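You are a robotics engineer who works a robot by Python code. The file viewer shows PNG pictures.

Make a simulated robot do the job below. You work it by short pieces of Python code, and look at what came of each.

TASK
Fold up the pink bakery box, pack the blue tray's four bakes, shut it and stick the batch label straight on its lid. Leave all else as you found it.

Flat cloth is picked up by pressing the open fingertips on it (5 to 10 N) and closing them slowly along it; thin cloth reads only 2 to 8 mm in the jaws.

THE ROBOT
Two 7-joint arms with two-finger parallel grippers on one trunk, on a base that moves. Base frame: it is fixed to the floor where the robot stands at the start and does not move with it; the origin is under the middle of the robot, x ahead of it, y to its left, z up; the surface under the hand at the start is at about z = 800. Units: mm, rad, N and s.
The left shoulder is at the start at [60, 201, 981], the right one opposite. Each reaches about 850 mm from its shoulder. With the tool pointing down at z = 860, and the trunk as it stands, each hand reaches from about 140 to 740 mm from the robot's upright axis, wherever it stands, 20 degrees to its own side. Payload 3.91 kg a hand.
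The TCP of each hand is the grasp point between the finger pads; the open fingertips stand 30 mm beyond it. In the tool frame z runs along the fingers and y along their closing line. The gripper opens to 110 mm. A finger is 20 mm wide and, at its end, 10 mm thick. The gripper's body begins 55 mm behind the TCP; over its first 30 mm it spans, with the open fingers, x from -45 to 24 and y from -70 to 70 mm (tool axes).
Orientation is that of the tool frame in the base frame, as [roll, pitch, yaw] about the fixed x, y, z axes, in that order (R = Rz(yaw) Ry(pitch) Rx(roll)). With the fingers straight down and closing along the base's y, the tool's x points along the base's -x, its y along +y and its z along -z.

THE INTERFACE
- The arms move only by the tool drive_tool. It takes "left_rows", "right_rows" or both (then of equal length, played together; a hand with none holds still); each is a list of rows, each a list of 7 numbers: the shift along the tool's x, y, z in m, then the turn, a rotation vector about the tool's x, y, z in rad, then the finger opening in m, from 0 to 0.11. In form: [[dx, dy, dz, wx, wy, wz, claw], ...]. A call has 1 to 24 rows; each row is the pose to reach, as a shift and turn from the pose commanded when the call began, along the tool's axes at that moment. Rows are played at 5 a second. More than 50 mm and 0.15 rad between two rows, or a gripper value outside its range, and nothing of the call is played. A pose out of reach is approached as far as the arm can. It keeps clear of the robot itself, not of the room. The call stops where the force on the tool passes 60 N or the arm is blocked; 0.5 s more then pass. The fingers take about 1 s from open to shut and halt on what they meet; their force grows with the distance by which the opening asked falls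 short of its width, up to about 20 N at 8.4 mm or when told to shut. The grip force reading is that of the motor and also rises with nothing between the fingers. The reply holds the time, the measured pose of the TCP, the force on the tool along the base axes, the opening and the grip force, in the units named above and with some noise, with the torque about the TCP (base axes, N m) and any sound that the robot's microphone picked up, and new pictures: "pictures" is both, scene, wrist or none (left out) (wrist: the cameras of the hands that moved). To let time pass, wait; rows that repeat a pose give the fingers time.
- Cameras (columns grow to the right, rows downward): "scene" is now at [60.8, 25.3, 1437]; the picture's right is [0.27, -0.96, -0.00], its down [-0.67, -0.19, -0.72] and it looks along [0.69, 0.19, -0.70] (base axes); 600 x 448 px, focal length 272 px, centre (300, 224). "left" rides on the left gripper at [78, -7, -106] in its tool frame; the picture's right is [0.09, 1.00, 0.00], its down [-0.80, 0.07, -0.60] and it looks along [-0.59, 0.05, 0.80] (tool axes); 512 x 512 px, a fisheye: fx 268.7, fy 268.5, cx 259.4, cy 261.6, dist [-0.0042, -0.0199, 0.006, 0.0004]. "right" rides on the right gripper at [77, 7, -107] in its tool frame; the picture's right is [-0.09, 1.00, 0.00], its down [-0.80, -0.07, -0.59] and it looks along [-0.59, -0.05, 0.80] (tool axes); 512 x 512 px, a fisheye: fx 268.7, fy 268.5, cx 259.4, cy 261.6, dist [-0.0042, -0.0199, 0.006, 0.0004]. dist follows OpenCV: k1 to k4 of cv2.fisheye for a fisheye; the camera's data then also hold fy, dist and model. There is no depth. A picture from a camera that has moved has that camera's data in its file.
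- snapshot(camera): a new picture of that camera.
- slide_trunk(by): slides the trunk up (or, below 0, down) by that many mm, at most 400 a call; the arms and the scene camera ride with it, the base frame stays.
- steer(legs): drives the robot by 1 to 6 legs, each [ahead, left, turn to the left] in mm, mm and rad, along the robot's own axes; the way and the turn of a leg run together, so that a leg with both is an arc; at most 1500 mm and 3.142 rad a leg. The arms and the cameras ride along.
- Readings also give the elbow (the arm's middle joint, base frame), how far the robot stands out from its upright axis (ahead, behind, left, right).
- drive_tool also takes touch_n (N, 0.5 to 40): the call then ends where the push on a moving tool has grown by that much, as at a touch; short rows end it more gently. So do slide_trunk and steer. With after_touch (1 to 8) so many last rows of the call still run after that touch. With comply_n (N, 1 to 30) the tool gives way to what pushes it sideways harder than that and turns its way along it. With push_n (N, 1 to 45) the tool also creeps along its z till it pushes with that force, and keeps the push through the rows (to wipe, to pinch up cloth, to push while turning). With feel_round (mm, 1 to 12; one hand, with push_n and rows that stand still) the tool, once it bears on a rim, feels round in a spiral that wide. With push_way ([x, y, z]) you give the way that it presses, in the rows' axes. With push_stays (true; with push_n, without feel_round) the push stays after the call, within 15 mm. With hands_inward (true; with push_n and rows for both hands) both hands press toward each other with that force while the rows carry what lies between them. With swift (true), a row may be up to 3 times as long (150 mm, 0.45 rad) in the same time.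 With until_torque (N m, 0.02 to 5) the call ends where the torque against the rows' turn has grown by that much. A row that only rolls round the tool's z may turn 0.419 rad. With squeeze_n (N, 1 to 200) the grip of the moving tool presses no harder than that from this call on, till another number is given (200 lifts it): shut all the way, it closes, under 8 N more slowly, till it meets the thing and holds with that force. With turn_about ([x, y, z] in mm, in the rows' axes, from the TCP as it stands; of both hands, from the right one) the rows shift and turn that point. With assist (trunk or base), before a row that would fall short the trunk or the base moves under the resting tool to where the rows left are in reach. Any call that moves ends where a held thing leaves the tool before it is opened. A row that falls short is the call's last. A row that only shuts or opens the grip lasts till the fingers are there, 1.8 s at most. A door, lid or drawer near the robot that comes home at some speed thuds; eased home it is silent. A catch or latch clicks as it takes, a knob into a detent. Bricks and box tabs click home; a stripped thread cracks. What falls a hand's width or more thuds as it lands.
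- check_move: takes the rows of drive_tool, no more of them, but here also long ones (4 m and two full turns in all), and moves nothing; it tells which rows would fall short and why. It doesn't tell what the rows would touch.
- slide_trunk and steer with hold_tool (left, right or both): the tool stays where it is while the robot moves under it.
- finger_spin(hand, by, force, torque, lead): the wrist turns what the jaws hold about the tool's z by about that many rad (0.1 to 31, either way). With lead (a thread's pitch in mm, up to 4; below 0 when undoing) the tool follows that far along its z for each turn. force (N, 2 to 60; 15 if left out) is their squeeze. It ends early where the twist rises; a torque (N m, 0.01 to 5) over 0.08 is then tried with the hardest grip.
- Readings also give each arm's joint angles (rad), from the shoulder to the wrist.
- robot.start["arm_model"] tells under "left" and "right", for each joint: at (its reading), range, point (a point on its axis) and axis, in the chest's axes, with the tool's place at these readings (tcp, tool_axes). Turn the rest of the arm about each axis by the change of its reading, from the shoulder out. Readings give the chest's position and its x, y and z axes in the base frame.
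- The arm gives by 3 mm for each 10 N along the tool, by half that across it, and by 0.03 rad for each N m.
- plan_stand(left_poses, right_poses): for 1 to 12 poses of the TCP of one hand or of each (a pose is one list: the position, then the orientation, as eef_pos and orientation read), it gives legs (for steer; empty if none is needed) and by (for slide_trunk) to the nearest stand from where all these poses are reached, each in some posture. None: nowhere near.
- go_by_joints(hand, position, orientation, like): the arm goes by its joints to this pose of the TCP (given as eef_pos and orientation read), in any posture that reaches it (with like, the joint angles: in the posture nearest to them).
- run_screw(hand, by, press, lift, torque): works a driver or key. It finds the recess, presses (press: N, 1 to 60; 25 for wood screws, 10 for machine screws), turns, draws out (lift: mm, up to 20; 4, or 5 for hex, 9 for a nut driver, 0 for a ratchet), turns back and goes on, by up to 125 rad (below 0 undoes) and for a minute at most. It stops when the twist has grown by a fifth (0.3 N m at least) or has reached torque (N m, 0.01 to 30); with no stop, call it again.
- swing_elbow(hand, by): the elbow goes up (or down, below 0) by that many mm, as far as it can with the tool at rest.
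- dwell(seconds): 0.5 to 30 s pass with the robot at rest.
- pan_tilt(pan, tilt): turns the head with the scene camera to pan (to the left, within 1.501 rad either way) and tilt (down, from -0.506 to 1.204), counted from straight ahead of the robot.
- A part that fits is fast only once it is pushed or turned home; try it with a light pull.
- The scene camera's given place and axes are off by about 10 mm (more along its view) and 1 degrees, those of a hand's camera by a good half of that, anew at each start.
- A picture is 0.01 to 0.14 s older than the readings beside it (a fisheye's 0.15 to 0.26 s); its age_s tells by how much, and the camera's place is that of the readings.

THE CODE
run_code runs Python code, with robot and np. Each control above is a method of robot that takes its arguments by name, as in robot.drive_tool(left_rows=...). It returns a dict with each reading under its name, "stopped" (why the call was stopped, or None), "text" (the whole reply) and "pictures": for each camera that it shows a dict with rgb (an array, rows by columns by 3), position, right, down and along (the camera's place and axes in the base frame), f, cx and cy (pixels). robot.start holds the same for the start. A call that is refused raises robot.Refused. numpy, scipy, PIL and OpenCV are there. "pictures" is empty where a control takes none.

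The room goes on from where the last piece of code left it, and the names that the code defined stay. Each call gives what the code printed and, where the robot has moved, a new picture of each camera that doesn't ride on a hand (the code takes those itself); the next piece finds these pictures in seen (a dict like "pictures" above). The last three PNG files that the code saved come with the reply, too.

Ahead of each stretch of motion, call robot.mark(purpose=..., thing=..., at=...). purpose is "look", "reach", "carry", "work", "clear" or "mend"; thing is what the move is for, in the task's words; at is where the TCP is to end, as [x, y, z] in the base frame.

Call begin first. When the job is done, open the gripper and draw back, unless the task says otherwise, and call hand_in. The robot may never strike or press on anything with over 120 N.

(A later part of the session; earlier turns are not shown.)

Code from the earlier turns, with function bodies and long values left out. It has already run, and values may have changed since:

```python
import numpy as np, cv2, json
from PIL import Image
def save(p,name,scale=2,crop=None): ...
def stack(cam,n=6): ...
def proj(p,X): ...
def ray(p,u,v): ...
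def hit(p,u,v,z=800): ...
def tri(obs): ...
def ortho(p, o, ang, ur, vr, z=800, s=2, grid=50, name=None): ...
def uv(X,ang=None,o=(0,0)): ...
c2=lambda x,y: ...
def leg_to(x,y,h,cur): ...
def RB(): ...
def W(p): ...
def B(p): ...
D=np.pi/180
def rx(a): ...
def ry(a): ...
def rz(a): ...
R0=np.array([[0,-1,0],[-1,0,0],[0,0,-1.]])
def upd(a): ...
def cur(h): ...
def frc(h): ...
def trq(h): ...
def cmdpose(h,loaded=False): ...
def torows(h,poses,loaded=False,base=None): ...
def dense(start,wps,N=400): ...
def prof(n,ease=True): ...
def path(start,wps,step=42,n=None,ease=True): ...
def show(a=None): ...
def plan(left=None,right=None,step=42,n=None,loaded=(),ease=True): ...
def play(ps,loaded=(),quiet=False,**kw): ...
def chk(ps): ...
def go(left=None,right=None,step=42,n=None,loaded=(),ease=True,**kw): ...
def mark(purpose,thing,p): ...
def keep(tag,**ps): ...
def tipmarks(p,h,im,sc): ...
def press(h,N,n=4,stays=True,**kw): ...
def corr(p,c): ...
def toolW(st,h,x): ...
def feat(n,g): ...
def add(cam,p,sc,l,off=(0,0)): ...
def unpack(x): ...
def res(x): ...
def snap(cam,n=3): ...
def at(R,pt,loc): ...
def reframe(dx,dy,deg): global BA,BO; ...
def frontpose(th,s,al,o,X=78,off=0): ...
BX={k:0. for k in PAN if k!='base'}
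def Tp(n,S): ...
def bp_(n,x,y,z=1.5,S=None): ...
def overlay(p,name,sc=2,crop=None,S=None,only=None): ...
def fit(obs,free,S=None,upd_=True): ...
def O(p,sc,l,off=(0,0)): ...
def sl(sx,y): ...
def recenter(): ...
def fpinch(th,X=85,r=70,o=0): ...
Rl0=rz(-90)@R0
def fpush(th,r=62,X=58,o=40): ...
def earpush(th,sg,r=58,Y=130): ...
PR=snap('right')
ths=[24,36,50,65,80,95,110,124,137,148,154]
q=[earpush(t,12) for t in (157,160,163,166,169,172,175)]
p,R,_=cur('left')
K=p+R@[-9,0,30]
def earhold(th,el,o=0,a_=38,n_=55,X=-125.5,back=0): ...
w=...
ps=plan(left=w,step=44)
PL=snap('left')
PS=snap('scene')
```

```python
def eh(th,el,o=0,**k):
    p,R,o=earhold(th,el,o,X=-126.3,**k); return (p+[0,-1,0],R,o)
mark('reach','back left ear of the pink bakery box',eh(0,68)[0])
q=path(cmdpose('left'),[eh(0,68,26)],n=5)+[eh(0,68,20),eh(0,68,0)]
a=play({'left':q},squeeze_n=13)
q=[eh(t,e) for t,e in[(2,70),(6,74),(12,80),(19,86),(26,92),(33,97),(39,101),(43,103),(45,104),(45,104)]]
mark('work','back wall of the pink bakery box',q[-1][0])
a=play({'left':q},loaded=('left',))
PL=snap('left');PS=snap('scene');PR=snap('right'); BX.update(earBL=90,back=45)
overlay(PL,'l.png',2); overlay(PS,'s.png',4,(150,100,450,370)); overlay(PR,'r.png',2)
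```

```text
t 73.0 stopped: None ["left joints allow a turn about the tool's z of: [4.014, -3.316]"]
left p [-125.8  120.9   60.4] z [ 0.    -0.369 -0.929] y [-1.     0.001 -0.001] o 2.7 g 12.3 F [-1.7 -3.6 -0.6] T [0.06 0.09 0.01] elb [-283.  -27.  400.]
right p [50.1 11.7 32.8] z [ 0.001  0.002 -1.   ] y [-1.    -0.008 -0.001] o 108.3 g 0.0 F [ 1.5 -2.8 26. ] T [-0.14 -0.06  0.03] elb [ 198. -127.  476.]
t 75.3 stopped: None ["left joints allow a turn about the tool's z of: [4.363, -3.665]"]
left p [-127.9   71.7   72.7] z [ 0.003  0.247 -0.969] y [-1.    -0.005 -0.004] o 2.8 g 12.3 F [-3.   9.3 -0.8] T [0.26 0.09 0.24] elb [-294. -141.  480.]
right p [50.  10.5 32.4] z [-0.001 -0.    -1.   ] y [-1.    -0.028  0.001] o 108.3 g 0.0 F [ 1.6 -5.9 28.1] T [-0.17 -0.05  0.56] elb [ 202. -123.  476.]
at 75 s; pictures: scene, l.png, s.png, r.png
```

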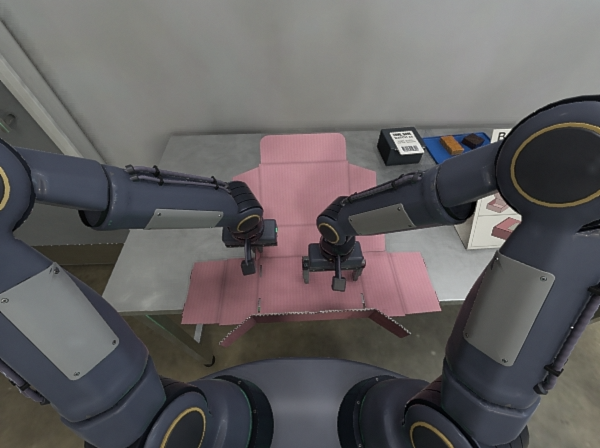

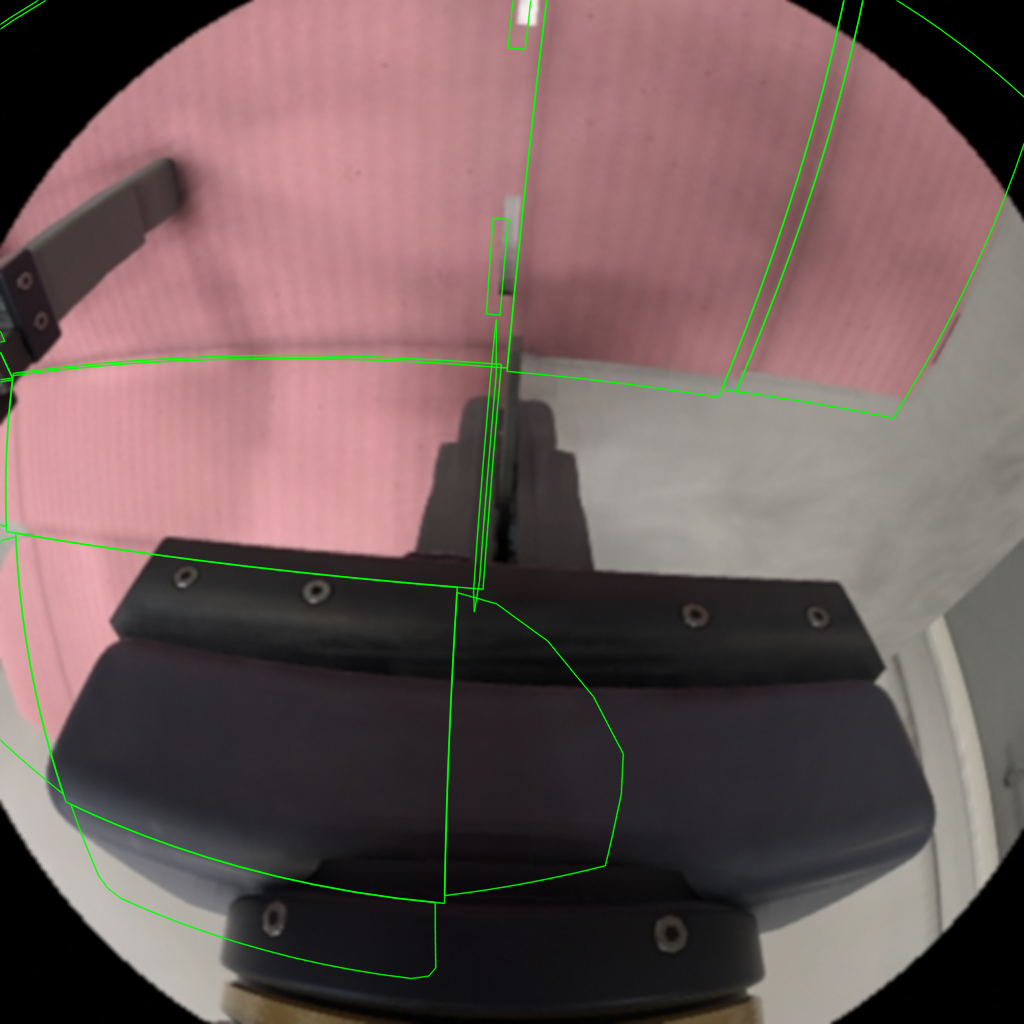

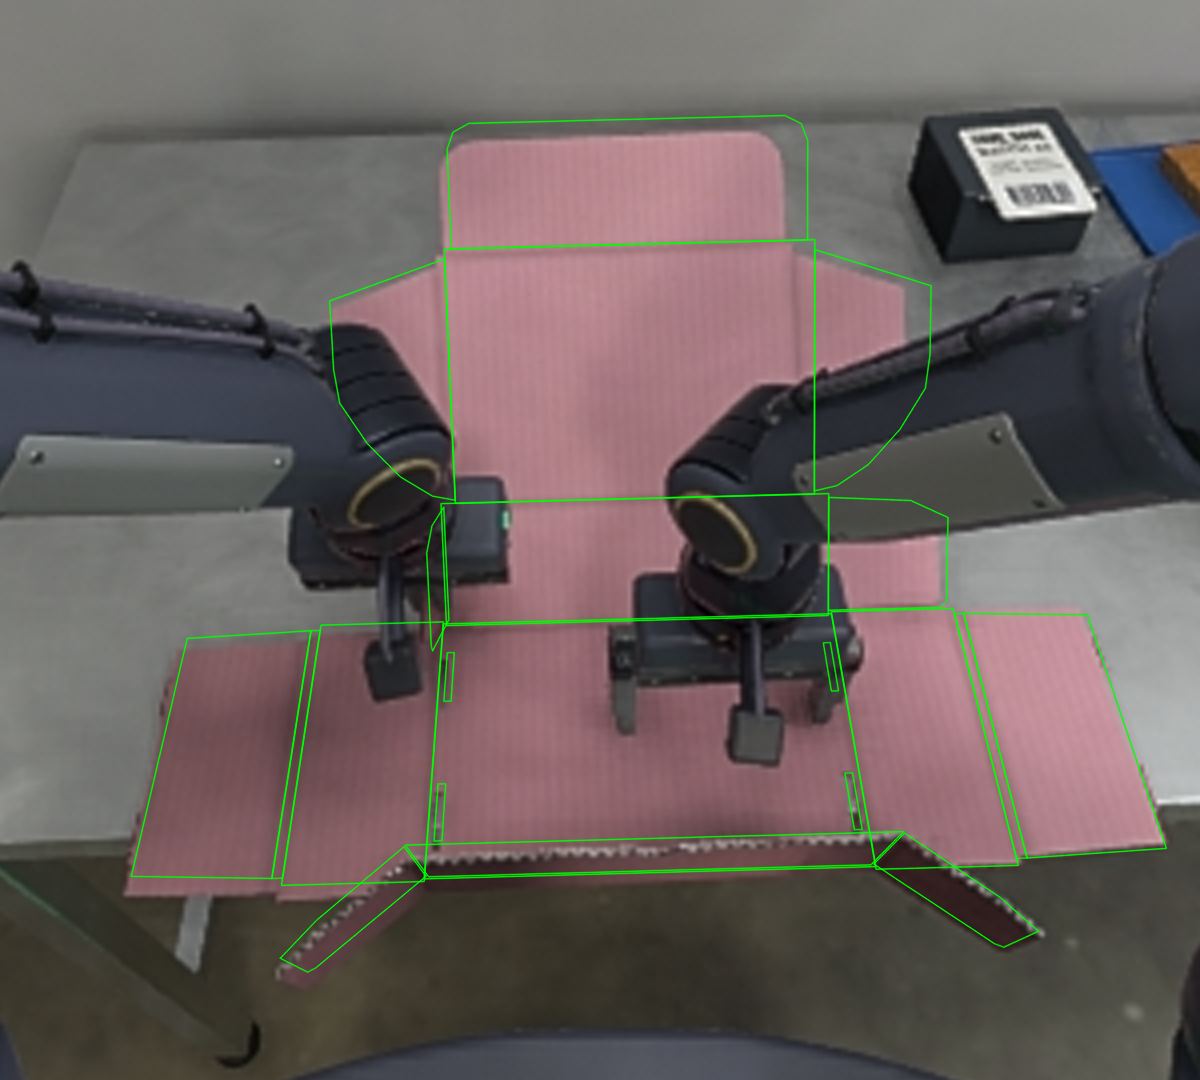

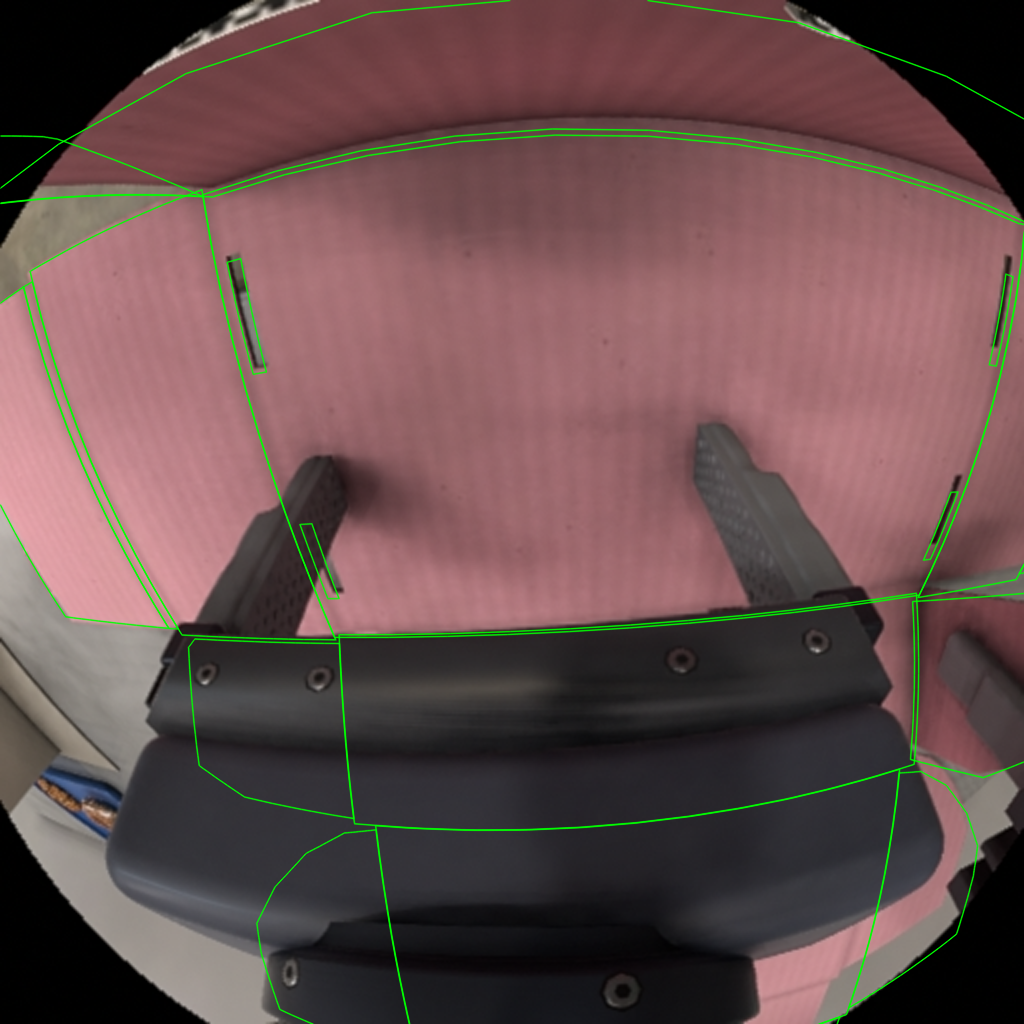

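```python
q=[eh(t,e) for t,e in[(47,104.5),(52,106),(58,107.5),(64,109),(70,110),(76,111),(81,112),(85,112),(88,112),(88,112)]]
mark('work','back wall of the pink bakery box',q[-1][0])
a=play({'left':q},loaded=('left',),squeeze_n=8)
PL=snap('left');PS=snap('scene');PR=snap('right'); BX.update(earBL=90,back=86)
overlay(PL,'l.png',2); overlay(PS,'s.png',4,(150,100,450,370)); overlay(PR,'r.png',2)
```

```text
t 77.4 stopped: None ["left joints allow a turn about the tool's z of: [4.712, -3.84]"]
left p [-127.    24.1   46.8] z [-0.01   0.382 -0.924] y [-1.    -0.006  0.008] o 3.4 g 9.0 F [-4.3  3.9  4.3] T [0.17 0.12 0.24] elb [-271. -155.  491.]
right p [50.  10.5 32.4] z [-0.001  0.002 -1.   ] y [-1.    -0.028  0.001] o 108.3 g 0.0 F [ 0.4 -3.7 26.7] T [-0.16  0.    0.59] elb [ 202. -123.  476.]
at 77 s; pictures: scene, l.png, s.png, r.png
```

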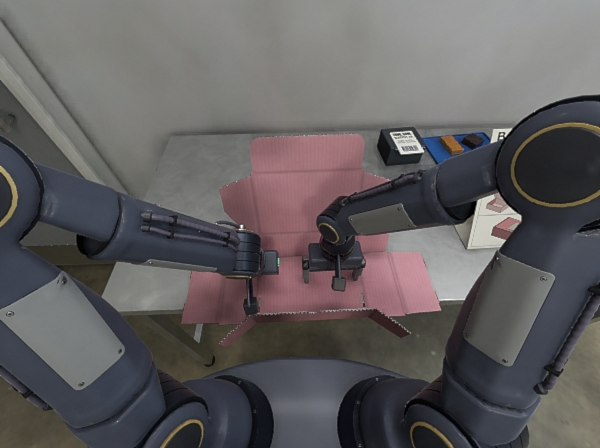

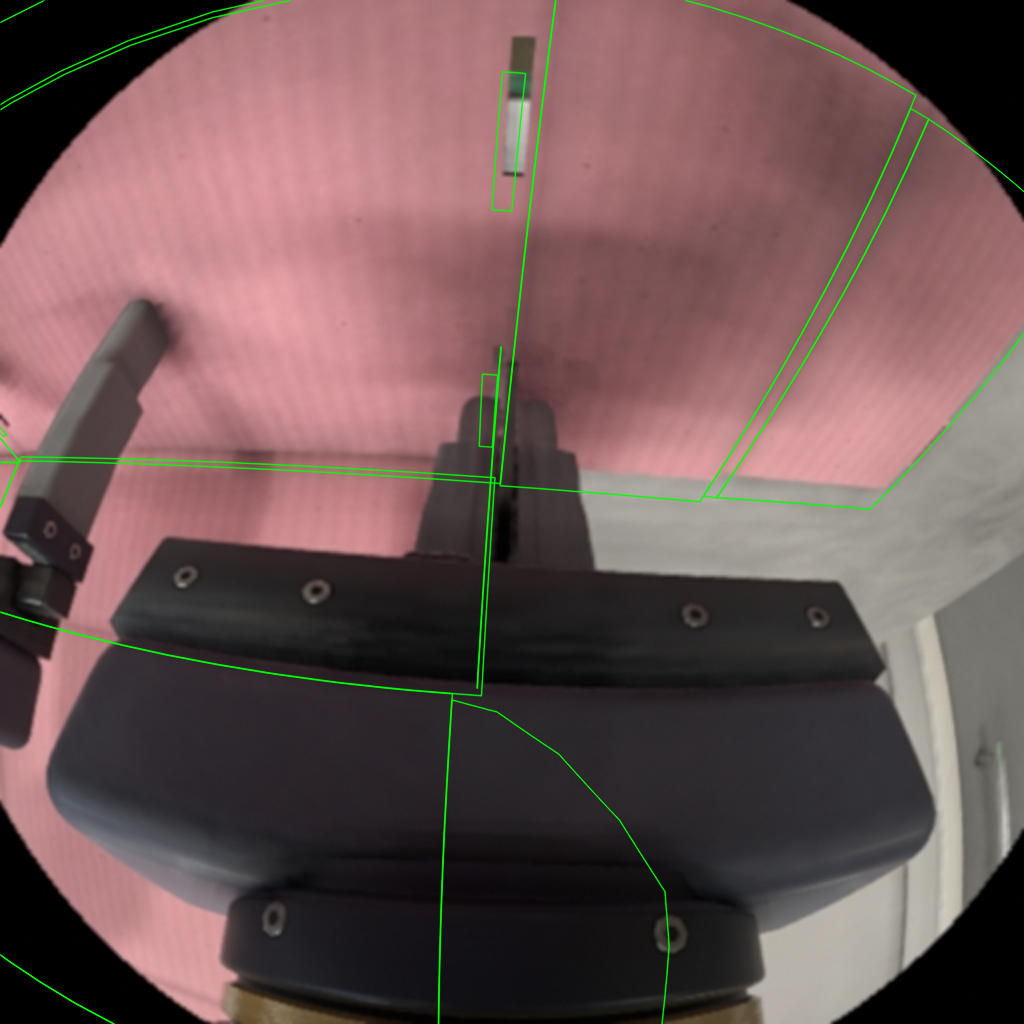

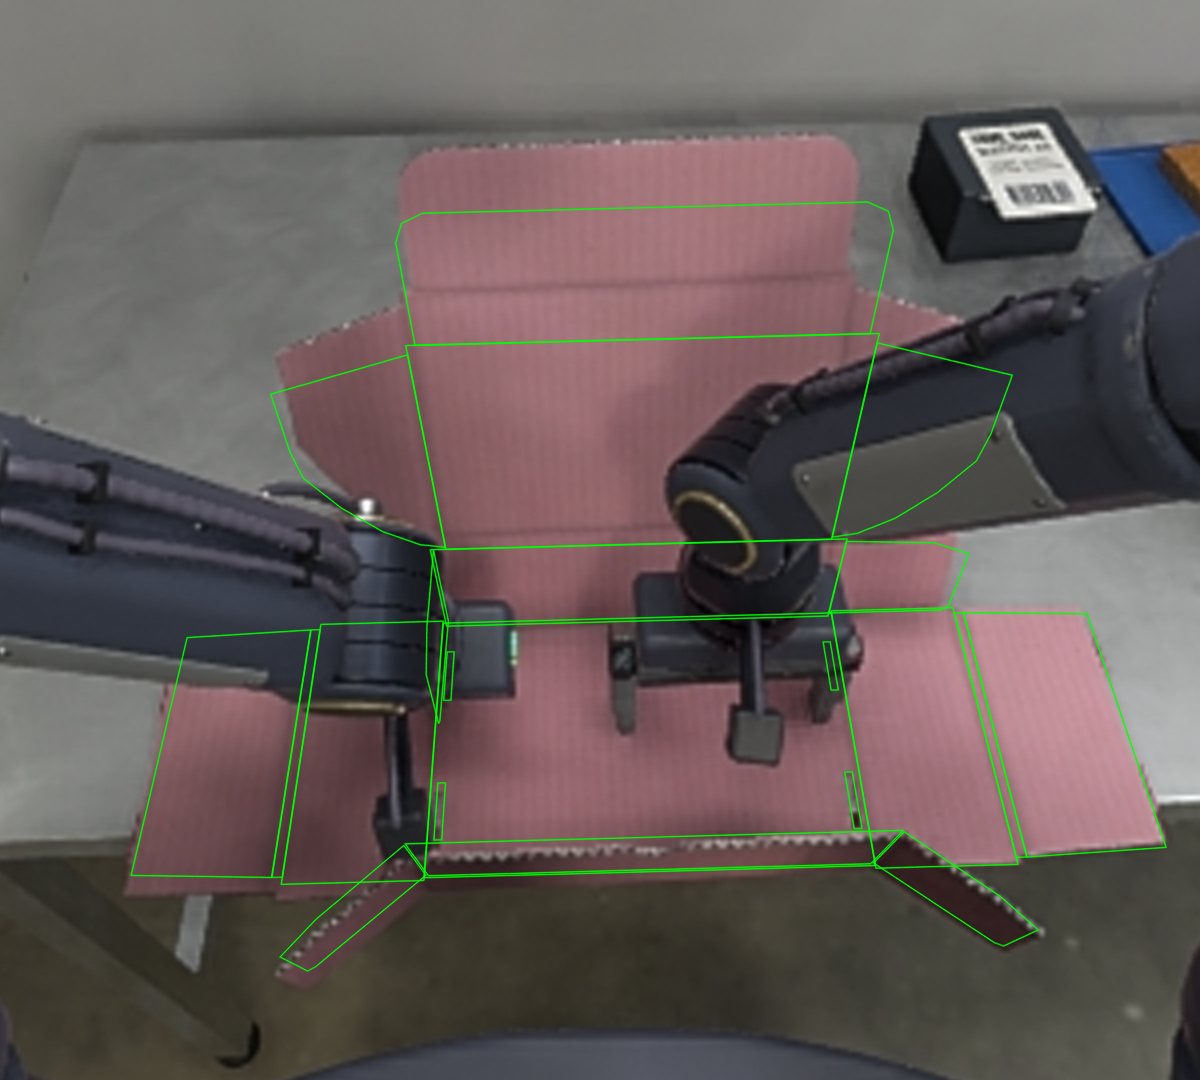

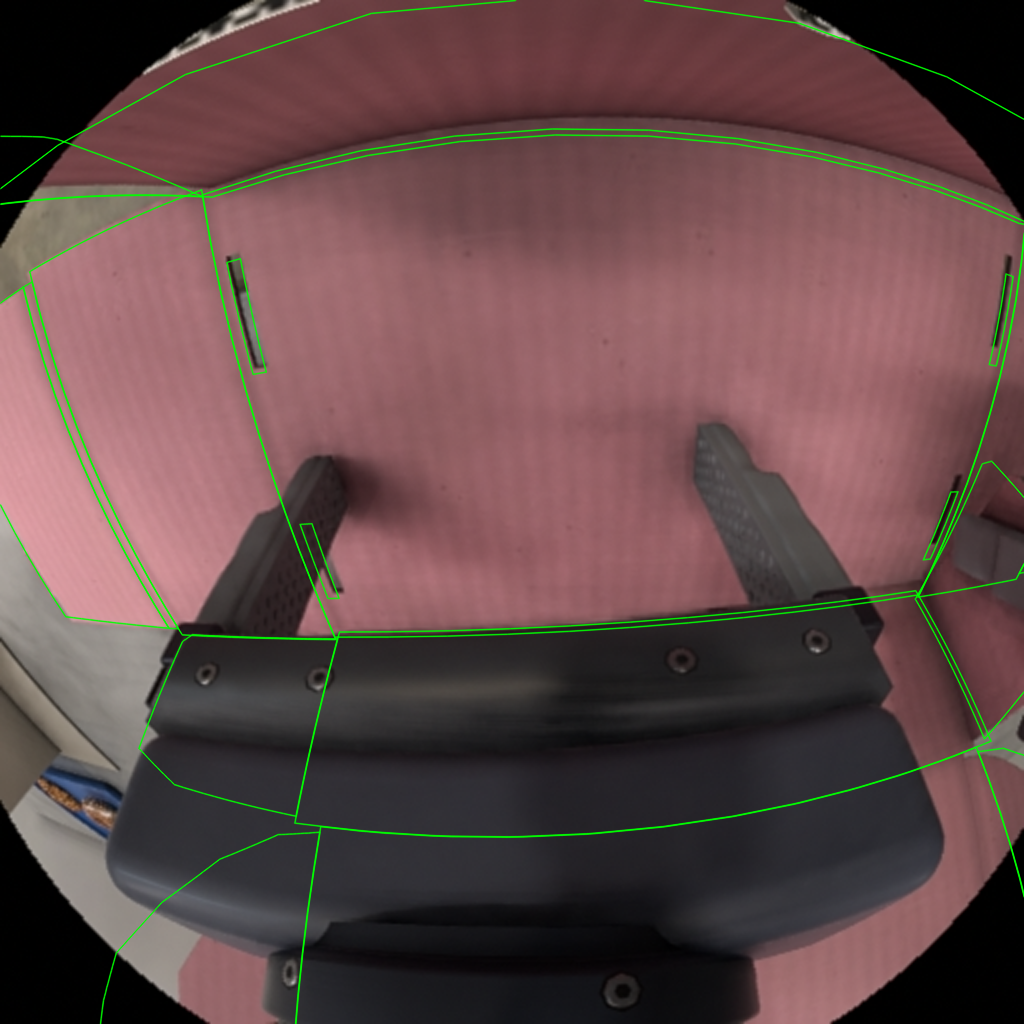

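```python
BX['back']=72
fit(O(PR,2,[(sl(1,-61.1),233,255),(sl(1,-26.9),260,366),(sl(1,61.1),340,593),(sl(-1,-61.1),1008,258),(sl(-1,-26.9),994,347),(sl(-1,26.9),958,477),(sl(-1,61.1),933,543)])
 +O(PL,2,[(sl(-1,-61.1),524,37),(sl(-1,-26.9),513,174),(('innerL',-292.9,76.7),885,489)])
 +O(PS,4,[(('wingL',-188.6,293),278,355),(('lid',-111,323),405,292),(('lid',111,323),852,273),(('earBR',202,145.4),952,537),(('innerL',-292.9,-76.7),126,893),(('innerR',292.9,-76.7),1166,845),(('tuck',0,398),630,142)],(150,100)),['x','y','yaw','back','lid'])
overlay(PS,'s.png',4,(150,100,450,370)); overlay(PR,'r.png',2)
p,R,_=cur('left'); print([ (p+R@[x,0,30]).round(1) for x in(-9,9)], bp_('earBL',-202,90,0))
```

```text
{'x': -1.8, 'y': -4.7, 'yaw': 1.3, 'back': 72.3, 'lid': 0.9} rms 1.65 max 4.2
[array([-127.3,   43.9,   22.5]), array([-127.3,   27.3,   15.6])] [-126.7935063     3.72570651   32.08450818]
at 77 s; pictures: s.png, r.png
```

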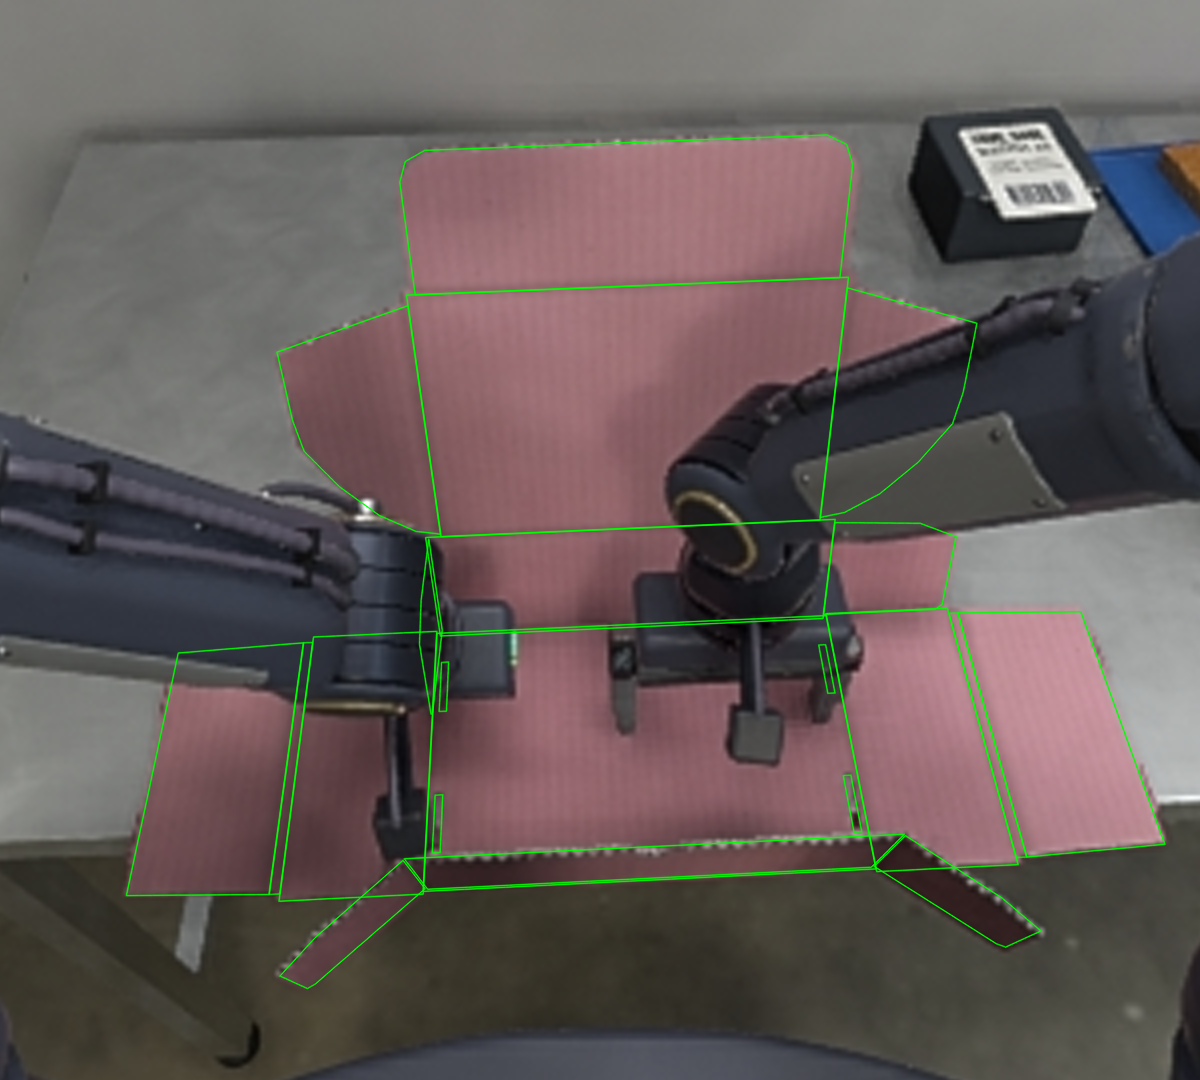

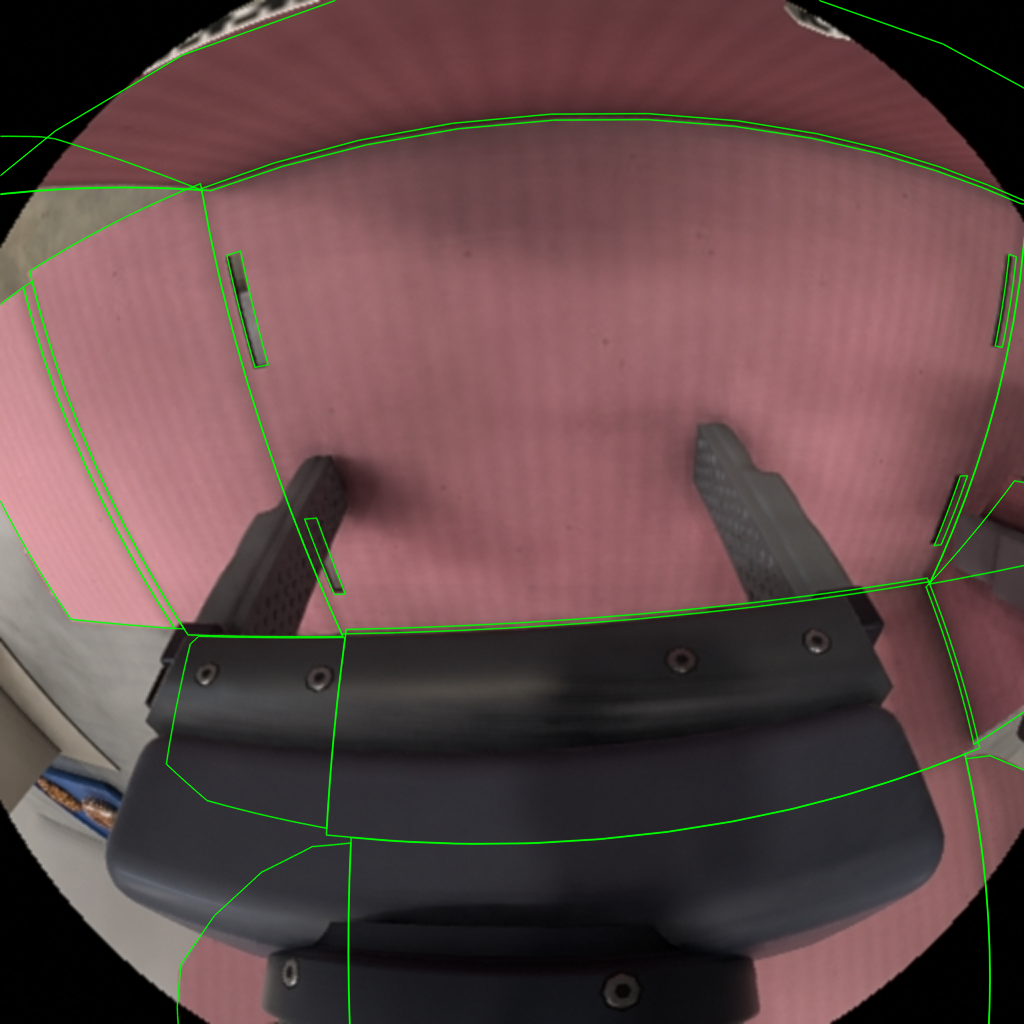

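```python
recenter(); show()
CB=np.array([0,82.5,1.5])
def rotpose(P,deg,c=CB,ax=rx):
    Q=ax(deg); return (c+Q@(P[0]-c),Q@P[1],P[2])
def eh2(th,psi,o=0,a_=46,n_=55,X=-125.3):
    return earhold(th,th+psi,o,a_=a_,n_=n_,X=X)
c0=cur('left'); c0=(c0[0],c0[1],0)
for psi in(38,30,24):
    chk(plan(left=[rotpose(c0,-20),rotpose(c0,-46),eh2(24,psi),eh2(50,psi),eh2(90,23)]))
```

```text
left p [-124.6   31.6   46.8] z [-0.001  0.382 -0.924] y [-1.     0.016  0.008] o 3.4 g 9.0 F [-4.2  4.   4.3] T [0.17 0.12 0.24] elb [-272. -145.  491.]
right p [52.1 14.1 32.4] z [-0.001  0.002 -1.   ] y [-1.    -0.006  0.001] o 108.3 g 0.0 F [ 0.3 -3.7 26.7] T [-0.16  0.    0.59] elb [ 201. -123.  476.]
16 rows; every row is in reach
18 rows; every row is in reach
20 rows; every row is in reach
at 77 s; pictures: scene
```

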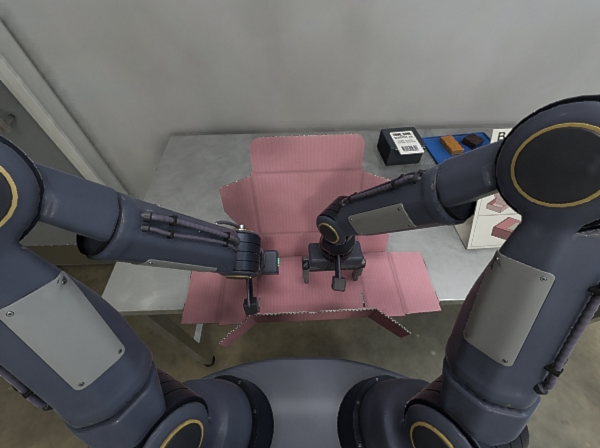

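```python
q=[rotpose(c0,-d) for d in (3,10,18,26,33,39,43,45)]
q+=[(q[-1][0],q[-1][1],18)]
mark('mend','regrip the back left ear of the pink bakery box',q[-1][0])
a=play({'left':q},loaded=('left',))
PL=snap('left');PS=snap('scene');PR=snap('right'); BX.update(earBL=87,back=24,lid=0)
overlay(PL,'l.png',2); overlay(PS,'s.png',4,(150,100,450,370))
```

```text
t 79.7 stopped: None ["left joints allow a turn about the tool's z of: [4.189, -3.491]"]
left p [-124.9   79.2   68.4] z [-0.003 -0.385 -0.923] y [-1.     0.011 -0.001] o 17.9 g 0.1 F [ 0.5  0.9 -0.5] T [0.01 0.01 0.01] elb [-293.  -46.  427.]
right p [52.  14.4 32.4] z [-0.     0.002 -1.   ] y [-1.  0.  0.] o 108.3 g 0.1 F [ 0.6 -3.7 26.4] T [-0.17 -0.04  0.37] elb [ 201. -125.  477.]
at 80 s; pictures: scene, l.png, s.png
```

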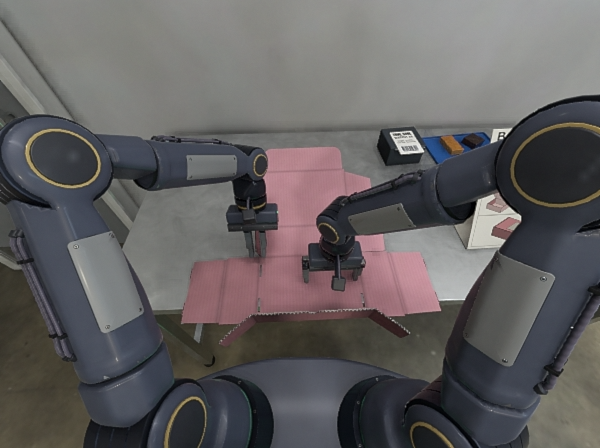

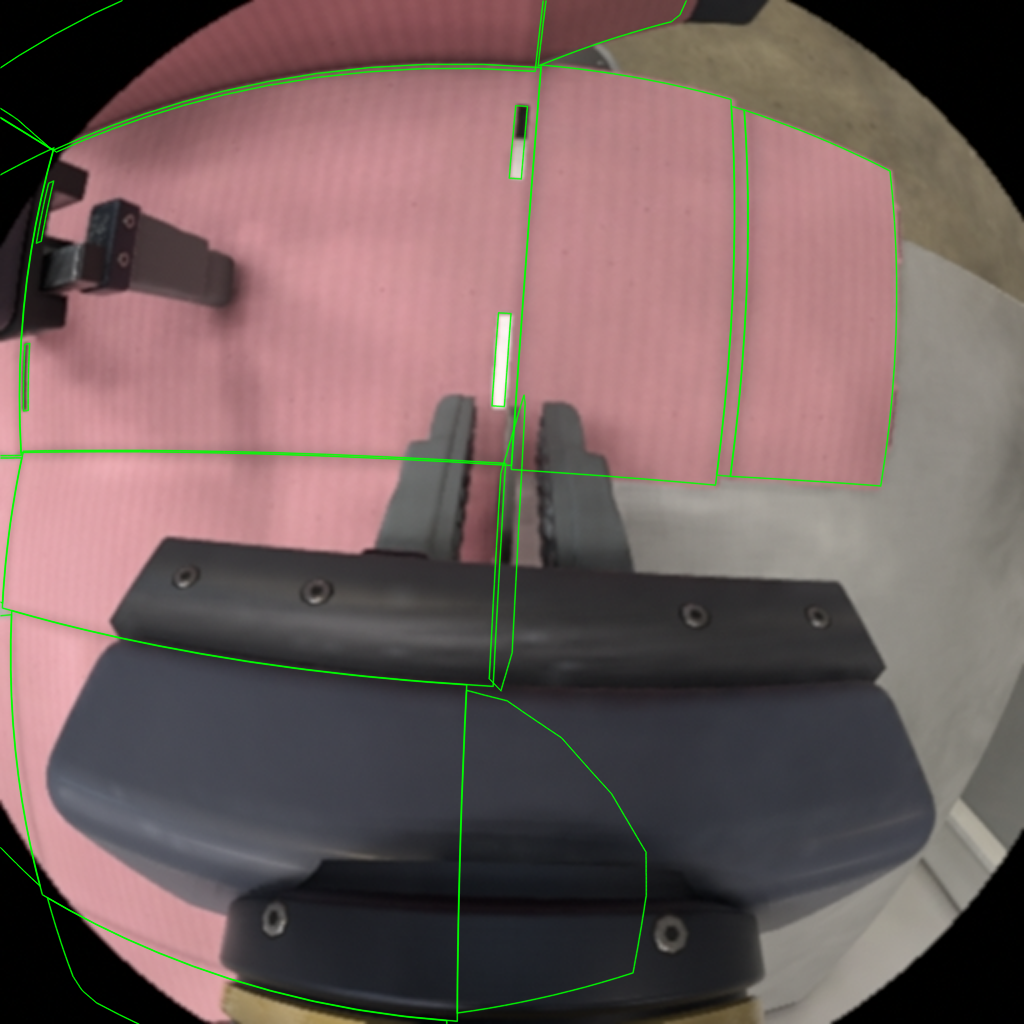

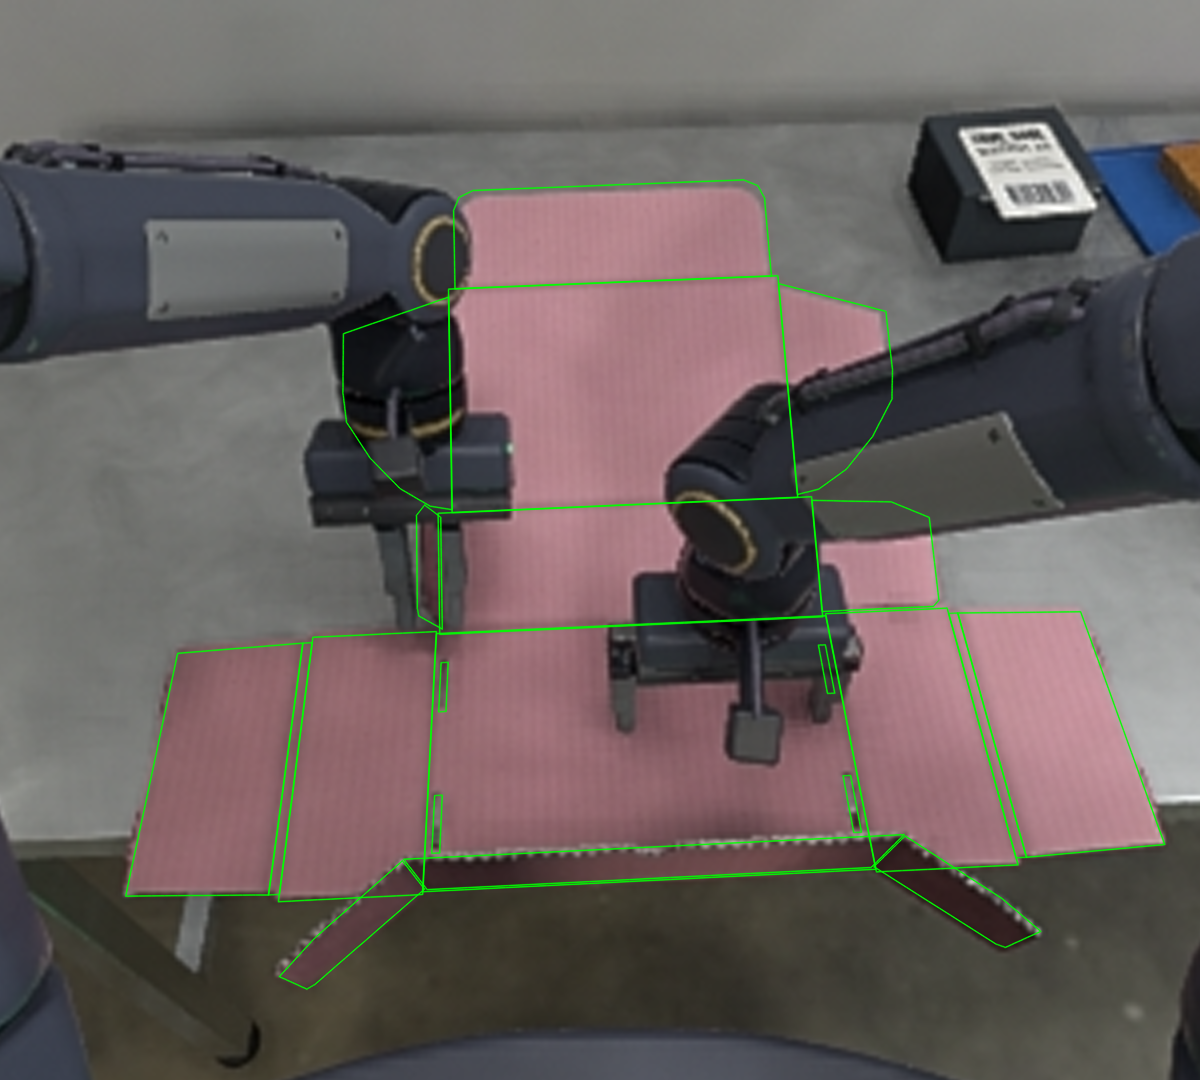

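```python
g=lambda th,o=0:eh2(th,21,o,a_=42,n_=55,X=-124.8)
mark('mend','regrip the back left ear of the pink bakery box',g(23)[0])
q=path(cmdpose('left'),[g(23,16)],n=5)+[g(23,16),g(23,0)]
a=play({'left':q},squeeze_n=200)
q=[g(t) for t in (26,33,41,49,57,65,72,78,83,86,88,88)]
mark('work','back wall of the pink bakery box',q[-1][0])
a=play({'left':q},loaded=('left',))
PL=snap('left');PS=snap('scene');PR=snap('right'); BX.update(earBL=90,back=88)
overlay(PL,'l.png',2); overlay(PS,'s.png',4,(150,100,450,370)); overlay(PR,'r.png',2)
```

```text
t 81.9 stopped: None ["left joints allow a turn about the tool's z of: [3.84, -3.316]"]
left p [-123.1  104.8   70.5] z [-0.002 -0.722 -0.692] y [-1.     0.004 -0.001] o 2.6 g 19.5 F [-0.4 -0.1  0. ] T [-0.03  0.01  0.  ] elb [-273.   20.  357.]
right p [52.  14.5 32.4] z [-0.  0. -1.] y [-1.  0.  0.] o 108.3 g 0.2 F [ 1.4 -5.9 27.4] T [-0.19 -0.02  0.41] elb [ 201. -125.  477.]
t 84.5 stopped: None ["left joints allow a turn about the tool's z of: [4.538, -3.665]"]
left p [-126.    26.1   48.6] z [-0.     0.321 -0.947] y [-1.    -0.005 -0.002] o 2.5 g 19.4 F [-1.6  6.7 -7.3] T [-0.25  0.13  0.04] elb [-279. -145.  492.]
right p [50.7 14.5 32.5] z [ 0.001 -0.002 -1.   ] y [-1.    -0.012 -0.001] o 108.3 g 0.0 F [-0.1 -7.5 27.1] T [-0.23 -0.06  0.63] elb [ 200. -125.  476.]
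at 84 s; pictures: scene, l.png, s.png, r.png
```

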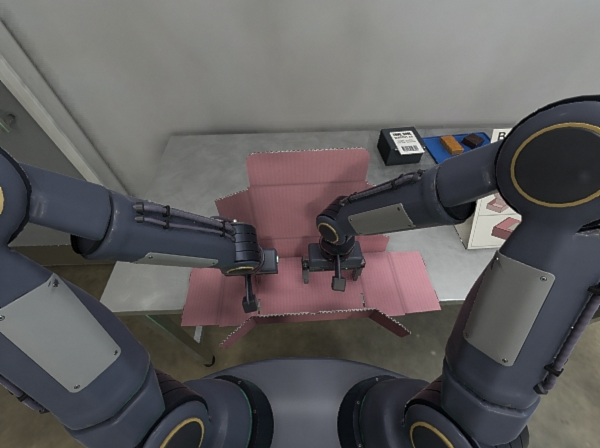

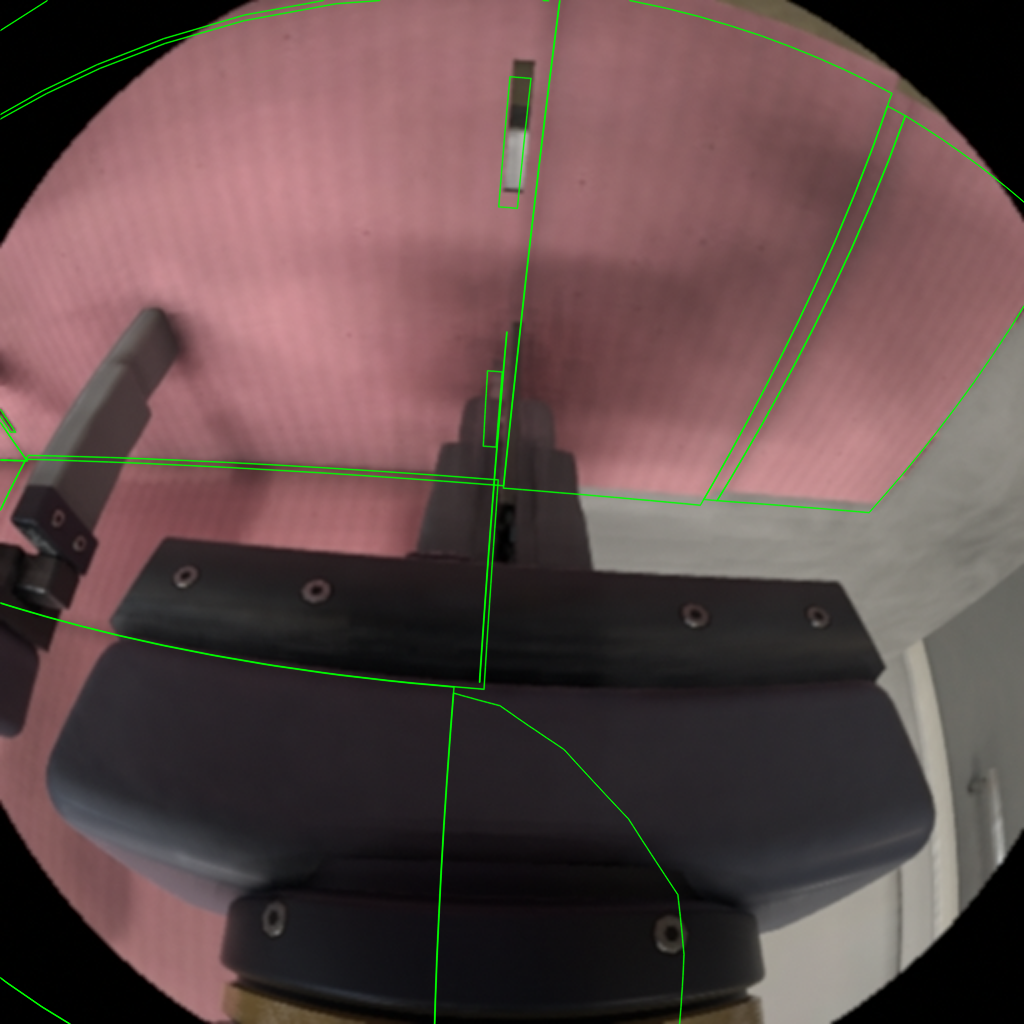

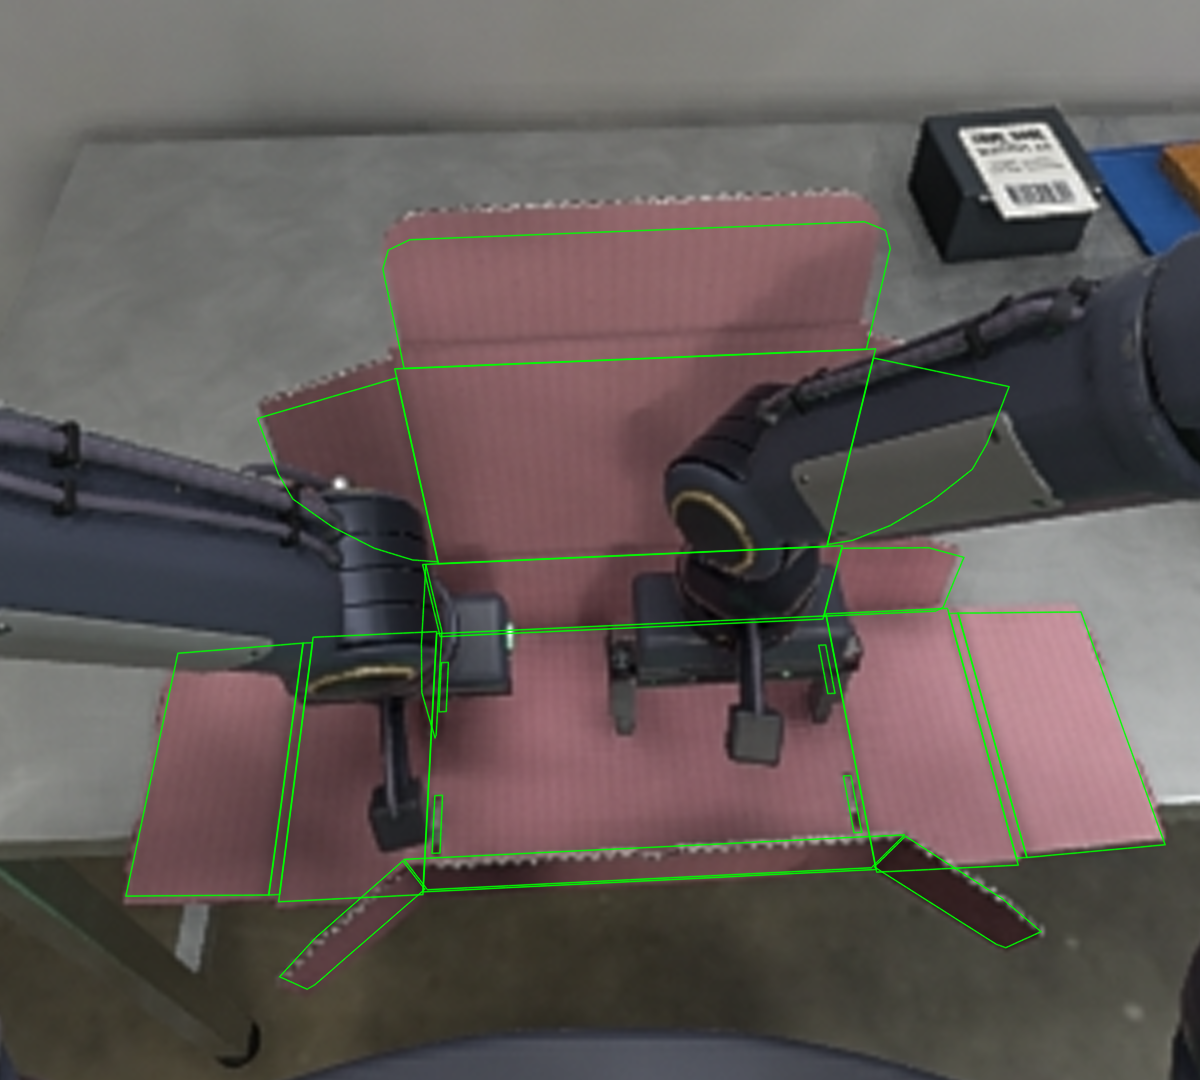

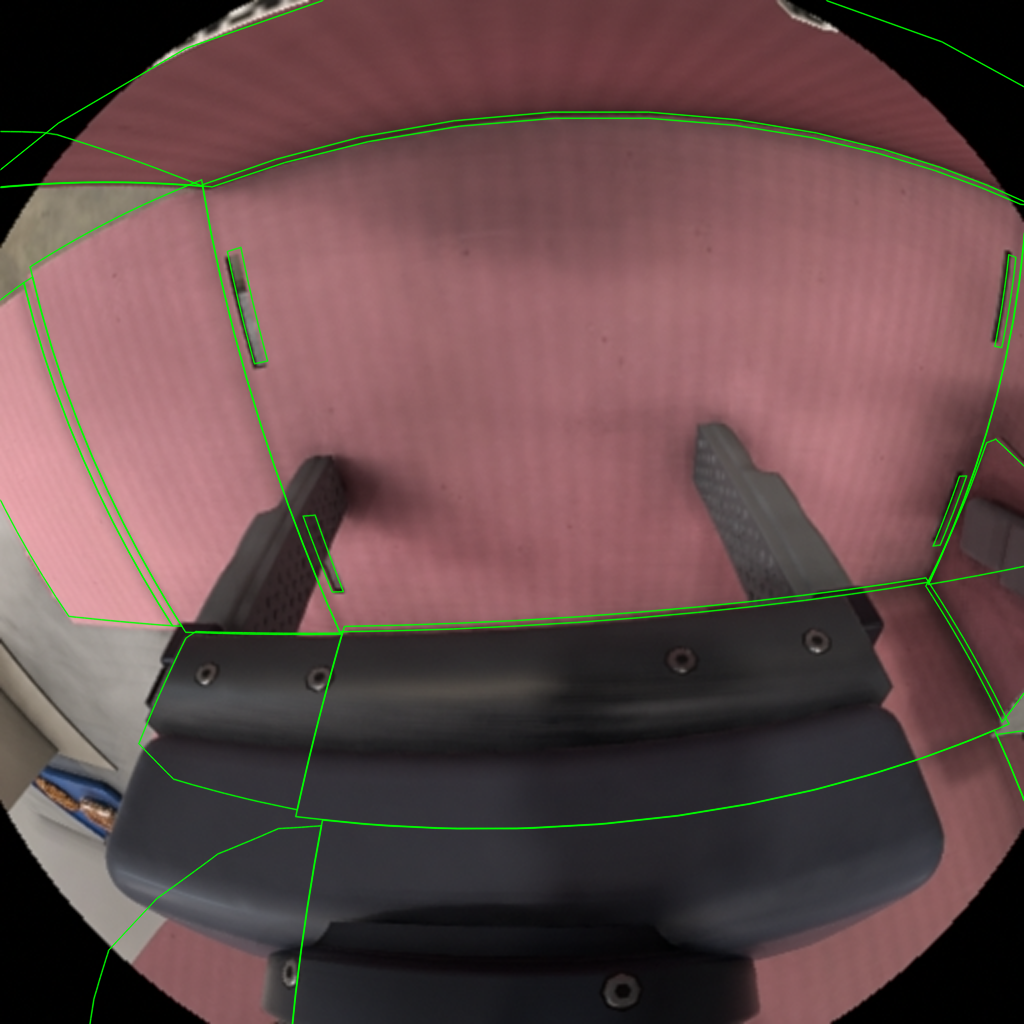

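```python
c1=cmdpose('left',True)
q=[rotpose(c1,d) for d in (1.5,3,4.5,5,5,5,5)]
q=[(p+[0,1.5,0],R,0) for p,R,_ in q]
mark('work','hold the back wall of the pink bakery box upright',q[-1][0])
a=play({'left':q},loaded=('left',),push_n=18,push_way=[float(x) for x in c1[1].T@[0,0,-1]],push_stays=True)
def hboxes(o):
    b=[]
    for s_ in(-1,1):
        f=lambda a_,c:sorted((s_*(o/2+a_),s_*(o/2+c)))
        b+=[('tip',(-9.5,9.5),f(0,10),(8,30)),('fing',(-10.5,10.5),f(0,17),(-44,8)),('fbase',(-13,13),f(-2,19),(-55,-44))]
    b+=[('body',(-24,24),(-65,65),(-100,-55)),('block',(-46,-22),(-25,25),(-108,-65)),('wrist',(-38,38),(-38,38),(-175,-100)),('wj',(-45,45),(-45,45),(-245,-175)),('cam',(66,106),(-24,24),(-136,-96)),('boom',(30,80),(-8,8),(-140,-120))]
    return b
def drawhand(im,p,P,sc,off=(0,0),col=(255,255,0)):
    for n,xs,ys,zs in hboxes(P[2]):
        V=np.array([[x,y,z] for x in xs for y in ys for z in zs])@P[1].T+P[0]; q=((proj(p,W(V))-off)*sc).round().astype(int)
        for i in range(8):
            for k in(1,2,4):
                if not i&k: cv2.line(im,tuple(map(int,q[i])),tuple(map(int,q[i|k])),col,1)
PL=snap('left');PS=snap('scene');PR=snap('right'); BX.update(earBL=90,back=90)
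overlay(PL,'l.png',2); overlay(PS,'s.png',4,(150,100,450,370))
im=cv2.resize(PS['rgb'][190:340,200:400],None,fx=6,fy=6,interpolation=cv2.INTER_CUBIC)
for h in('left','right'): drawhand(im,PS,cur(h),6,np.array([200,190]))
Image.fromarray(im).save('h.png')
```

```text
t 86.1 stopped: None ["left joints allow a turn about the tool's z of: [4.887, -3.84]"]
left p [-126.    23.4   41.6] z [ 0.     0.41  -0.912] y [-1.    -0.003 -0.001] o 2.5 g 20.1 F [-5.1  3.6 20.3] T [-0.09  0.12  0.07] elb [-260. -147.  496.]
right p [50.7 14.5 32.5] z [ 0.001  0.003 -1.   ] y [-1.    -0.011 -0.001] o 108.3 g 0.1 F [-1.1 -4.7 29.1] T [-0.18 -0.1   0.67] elb [ 198. -123.  476.]
at 86 s; pictures: scene, l.png, s.png, h.png
```

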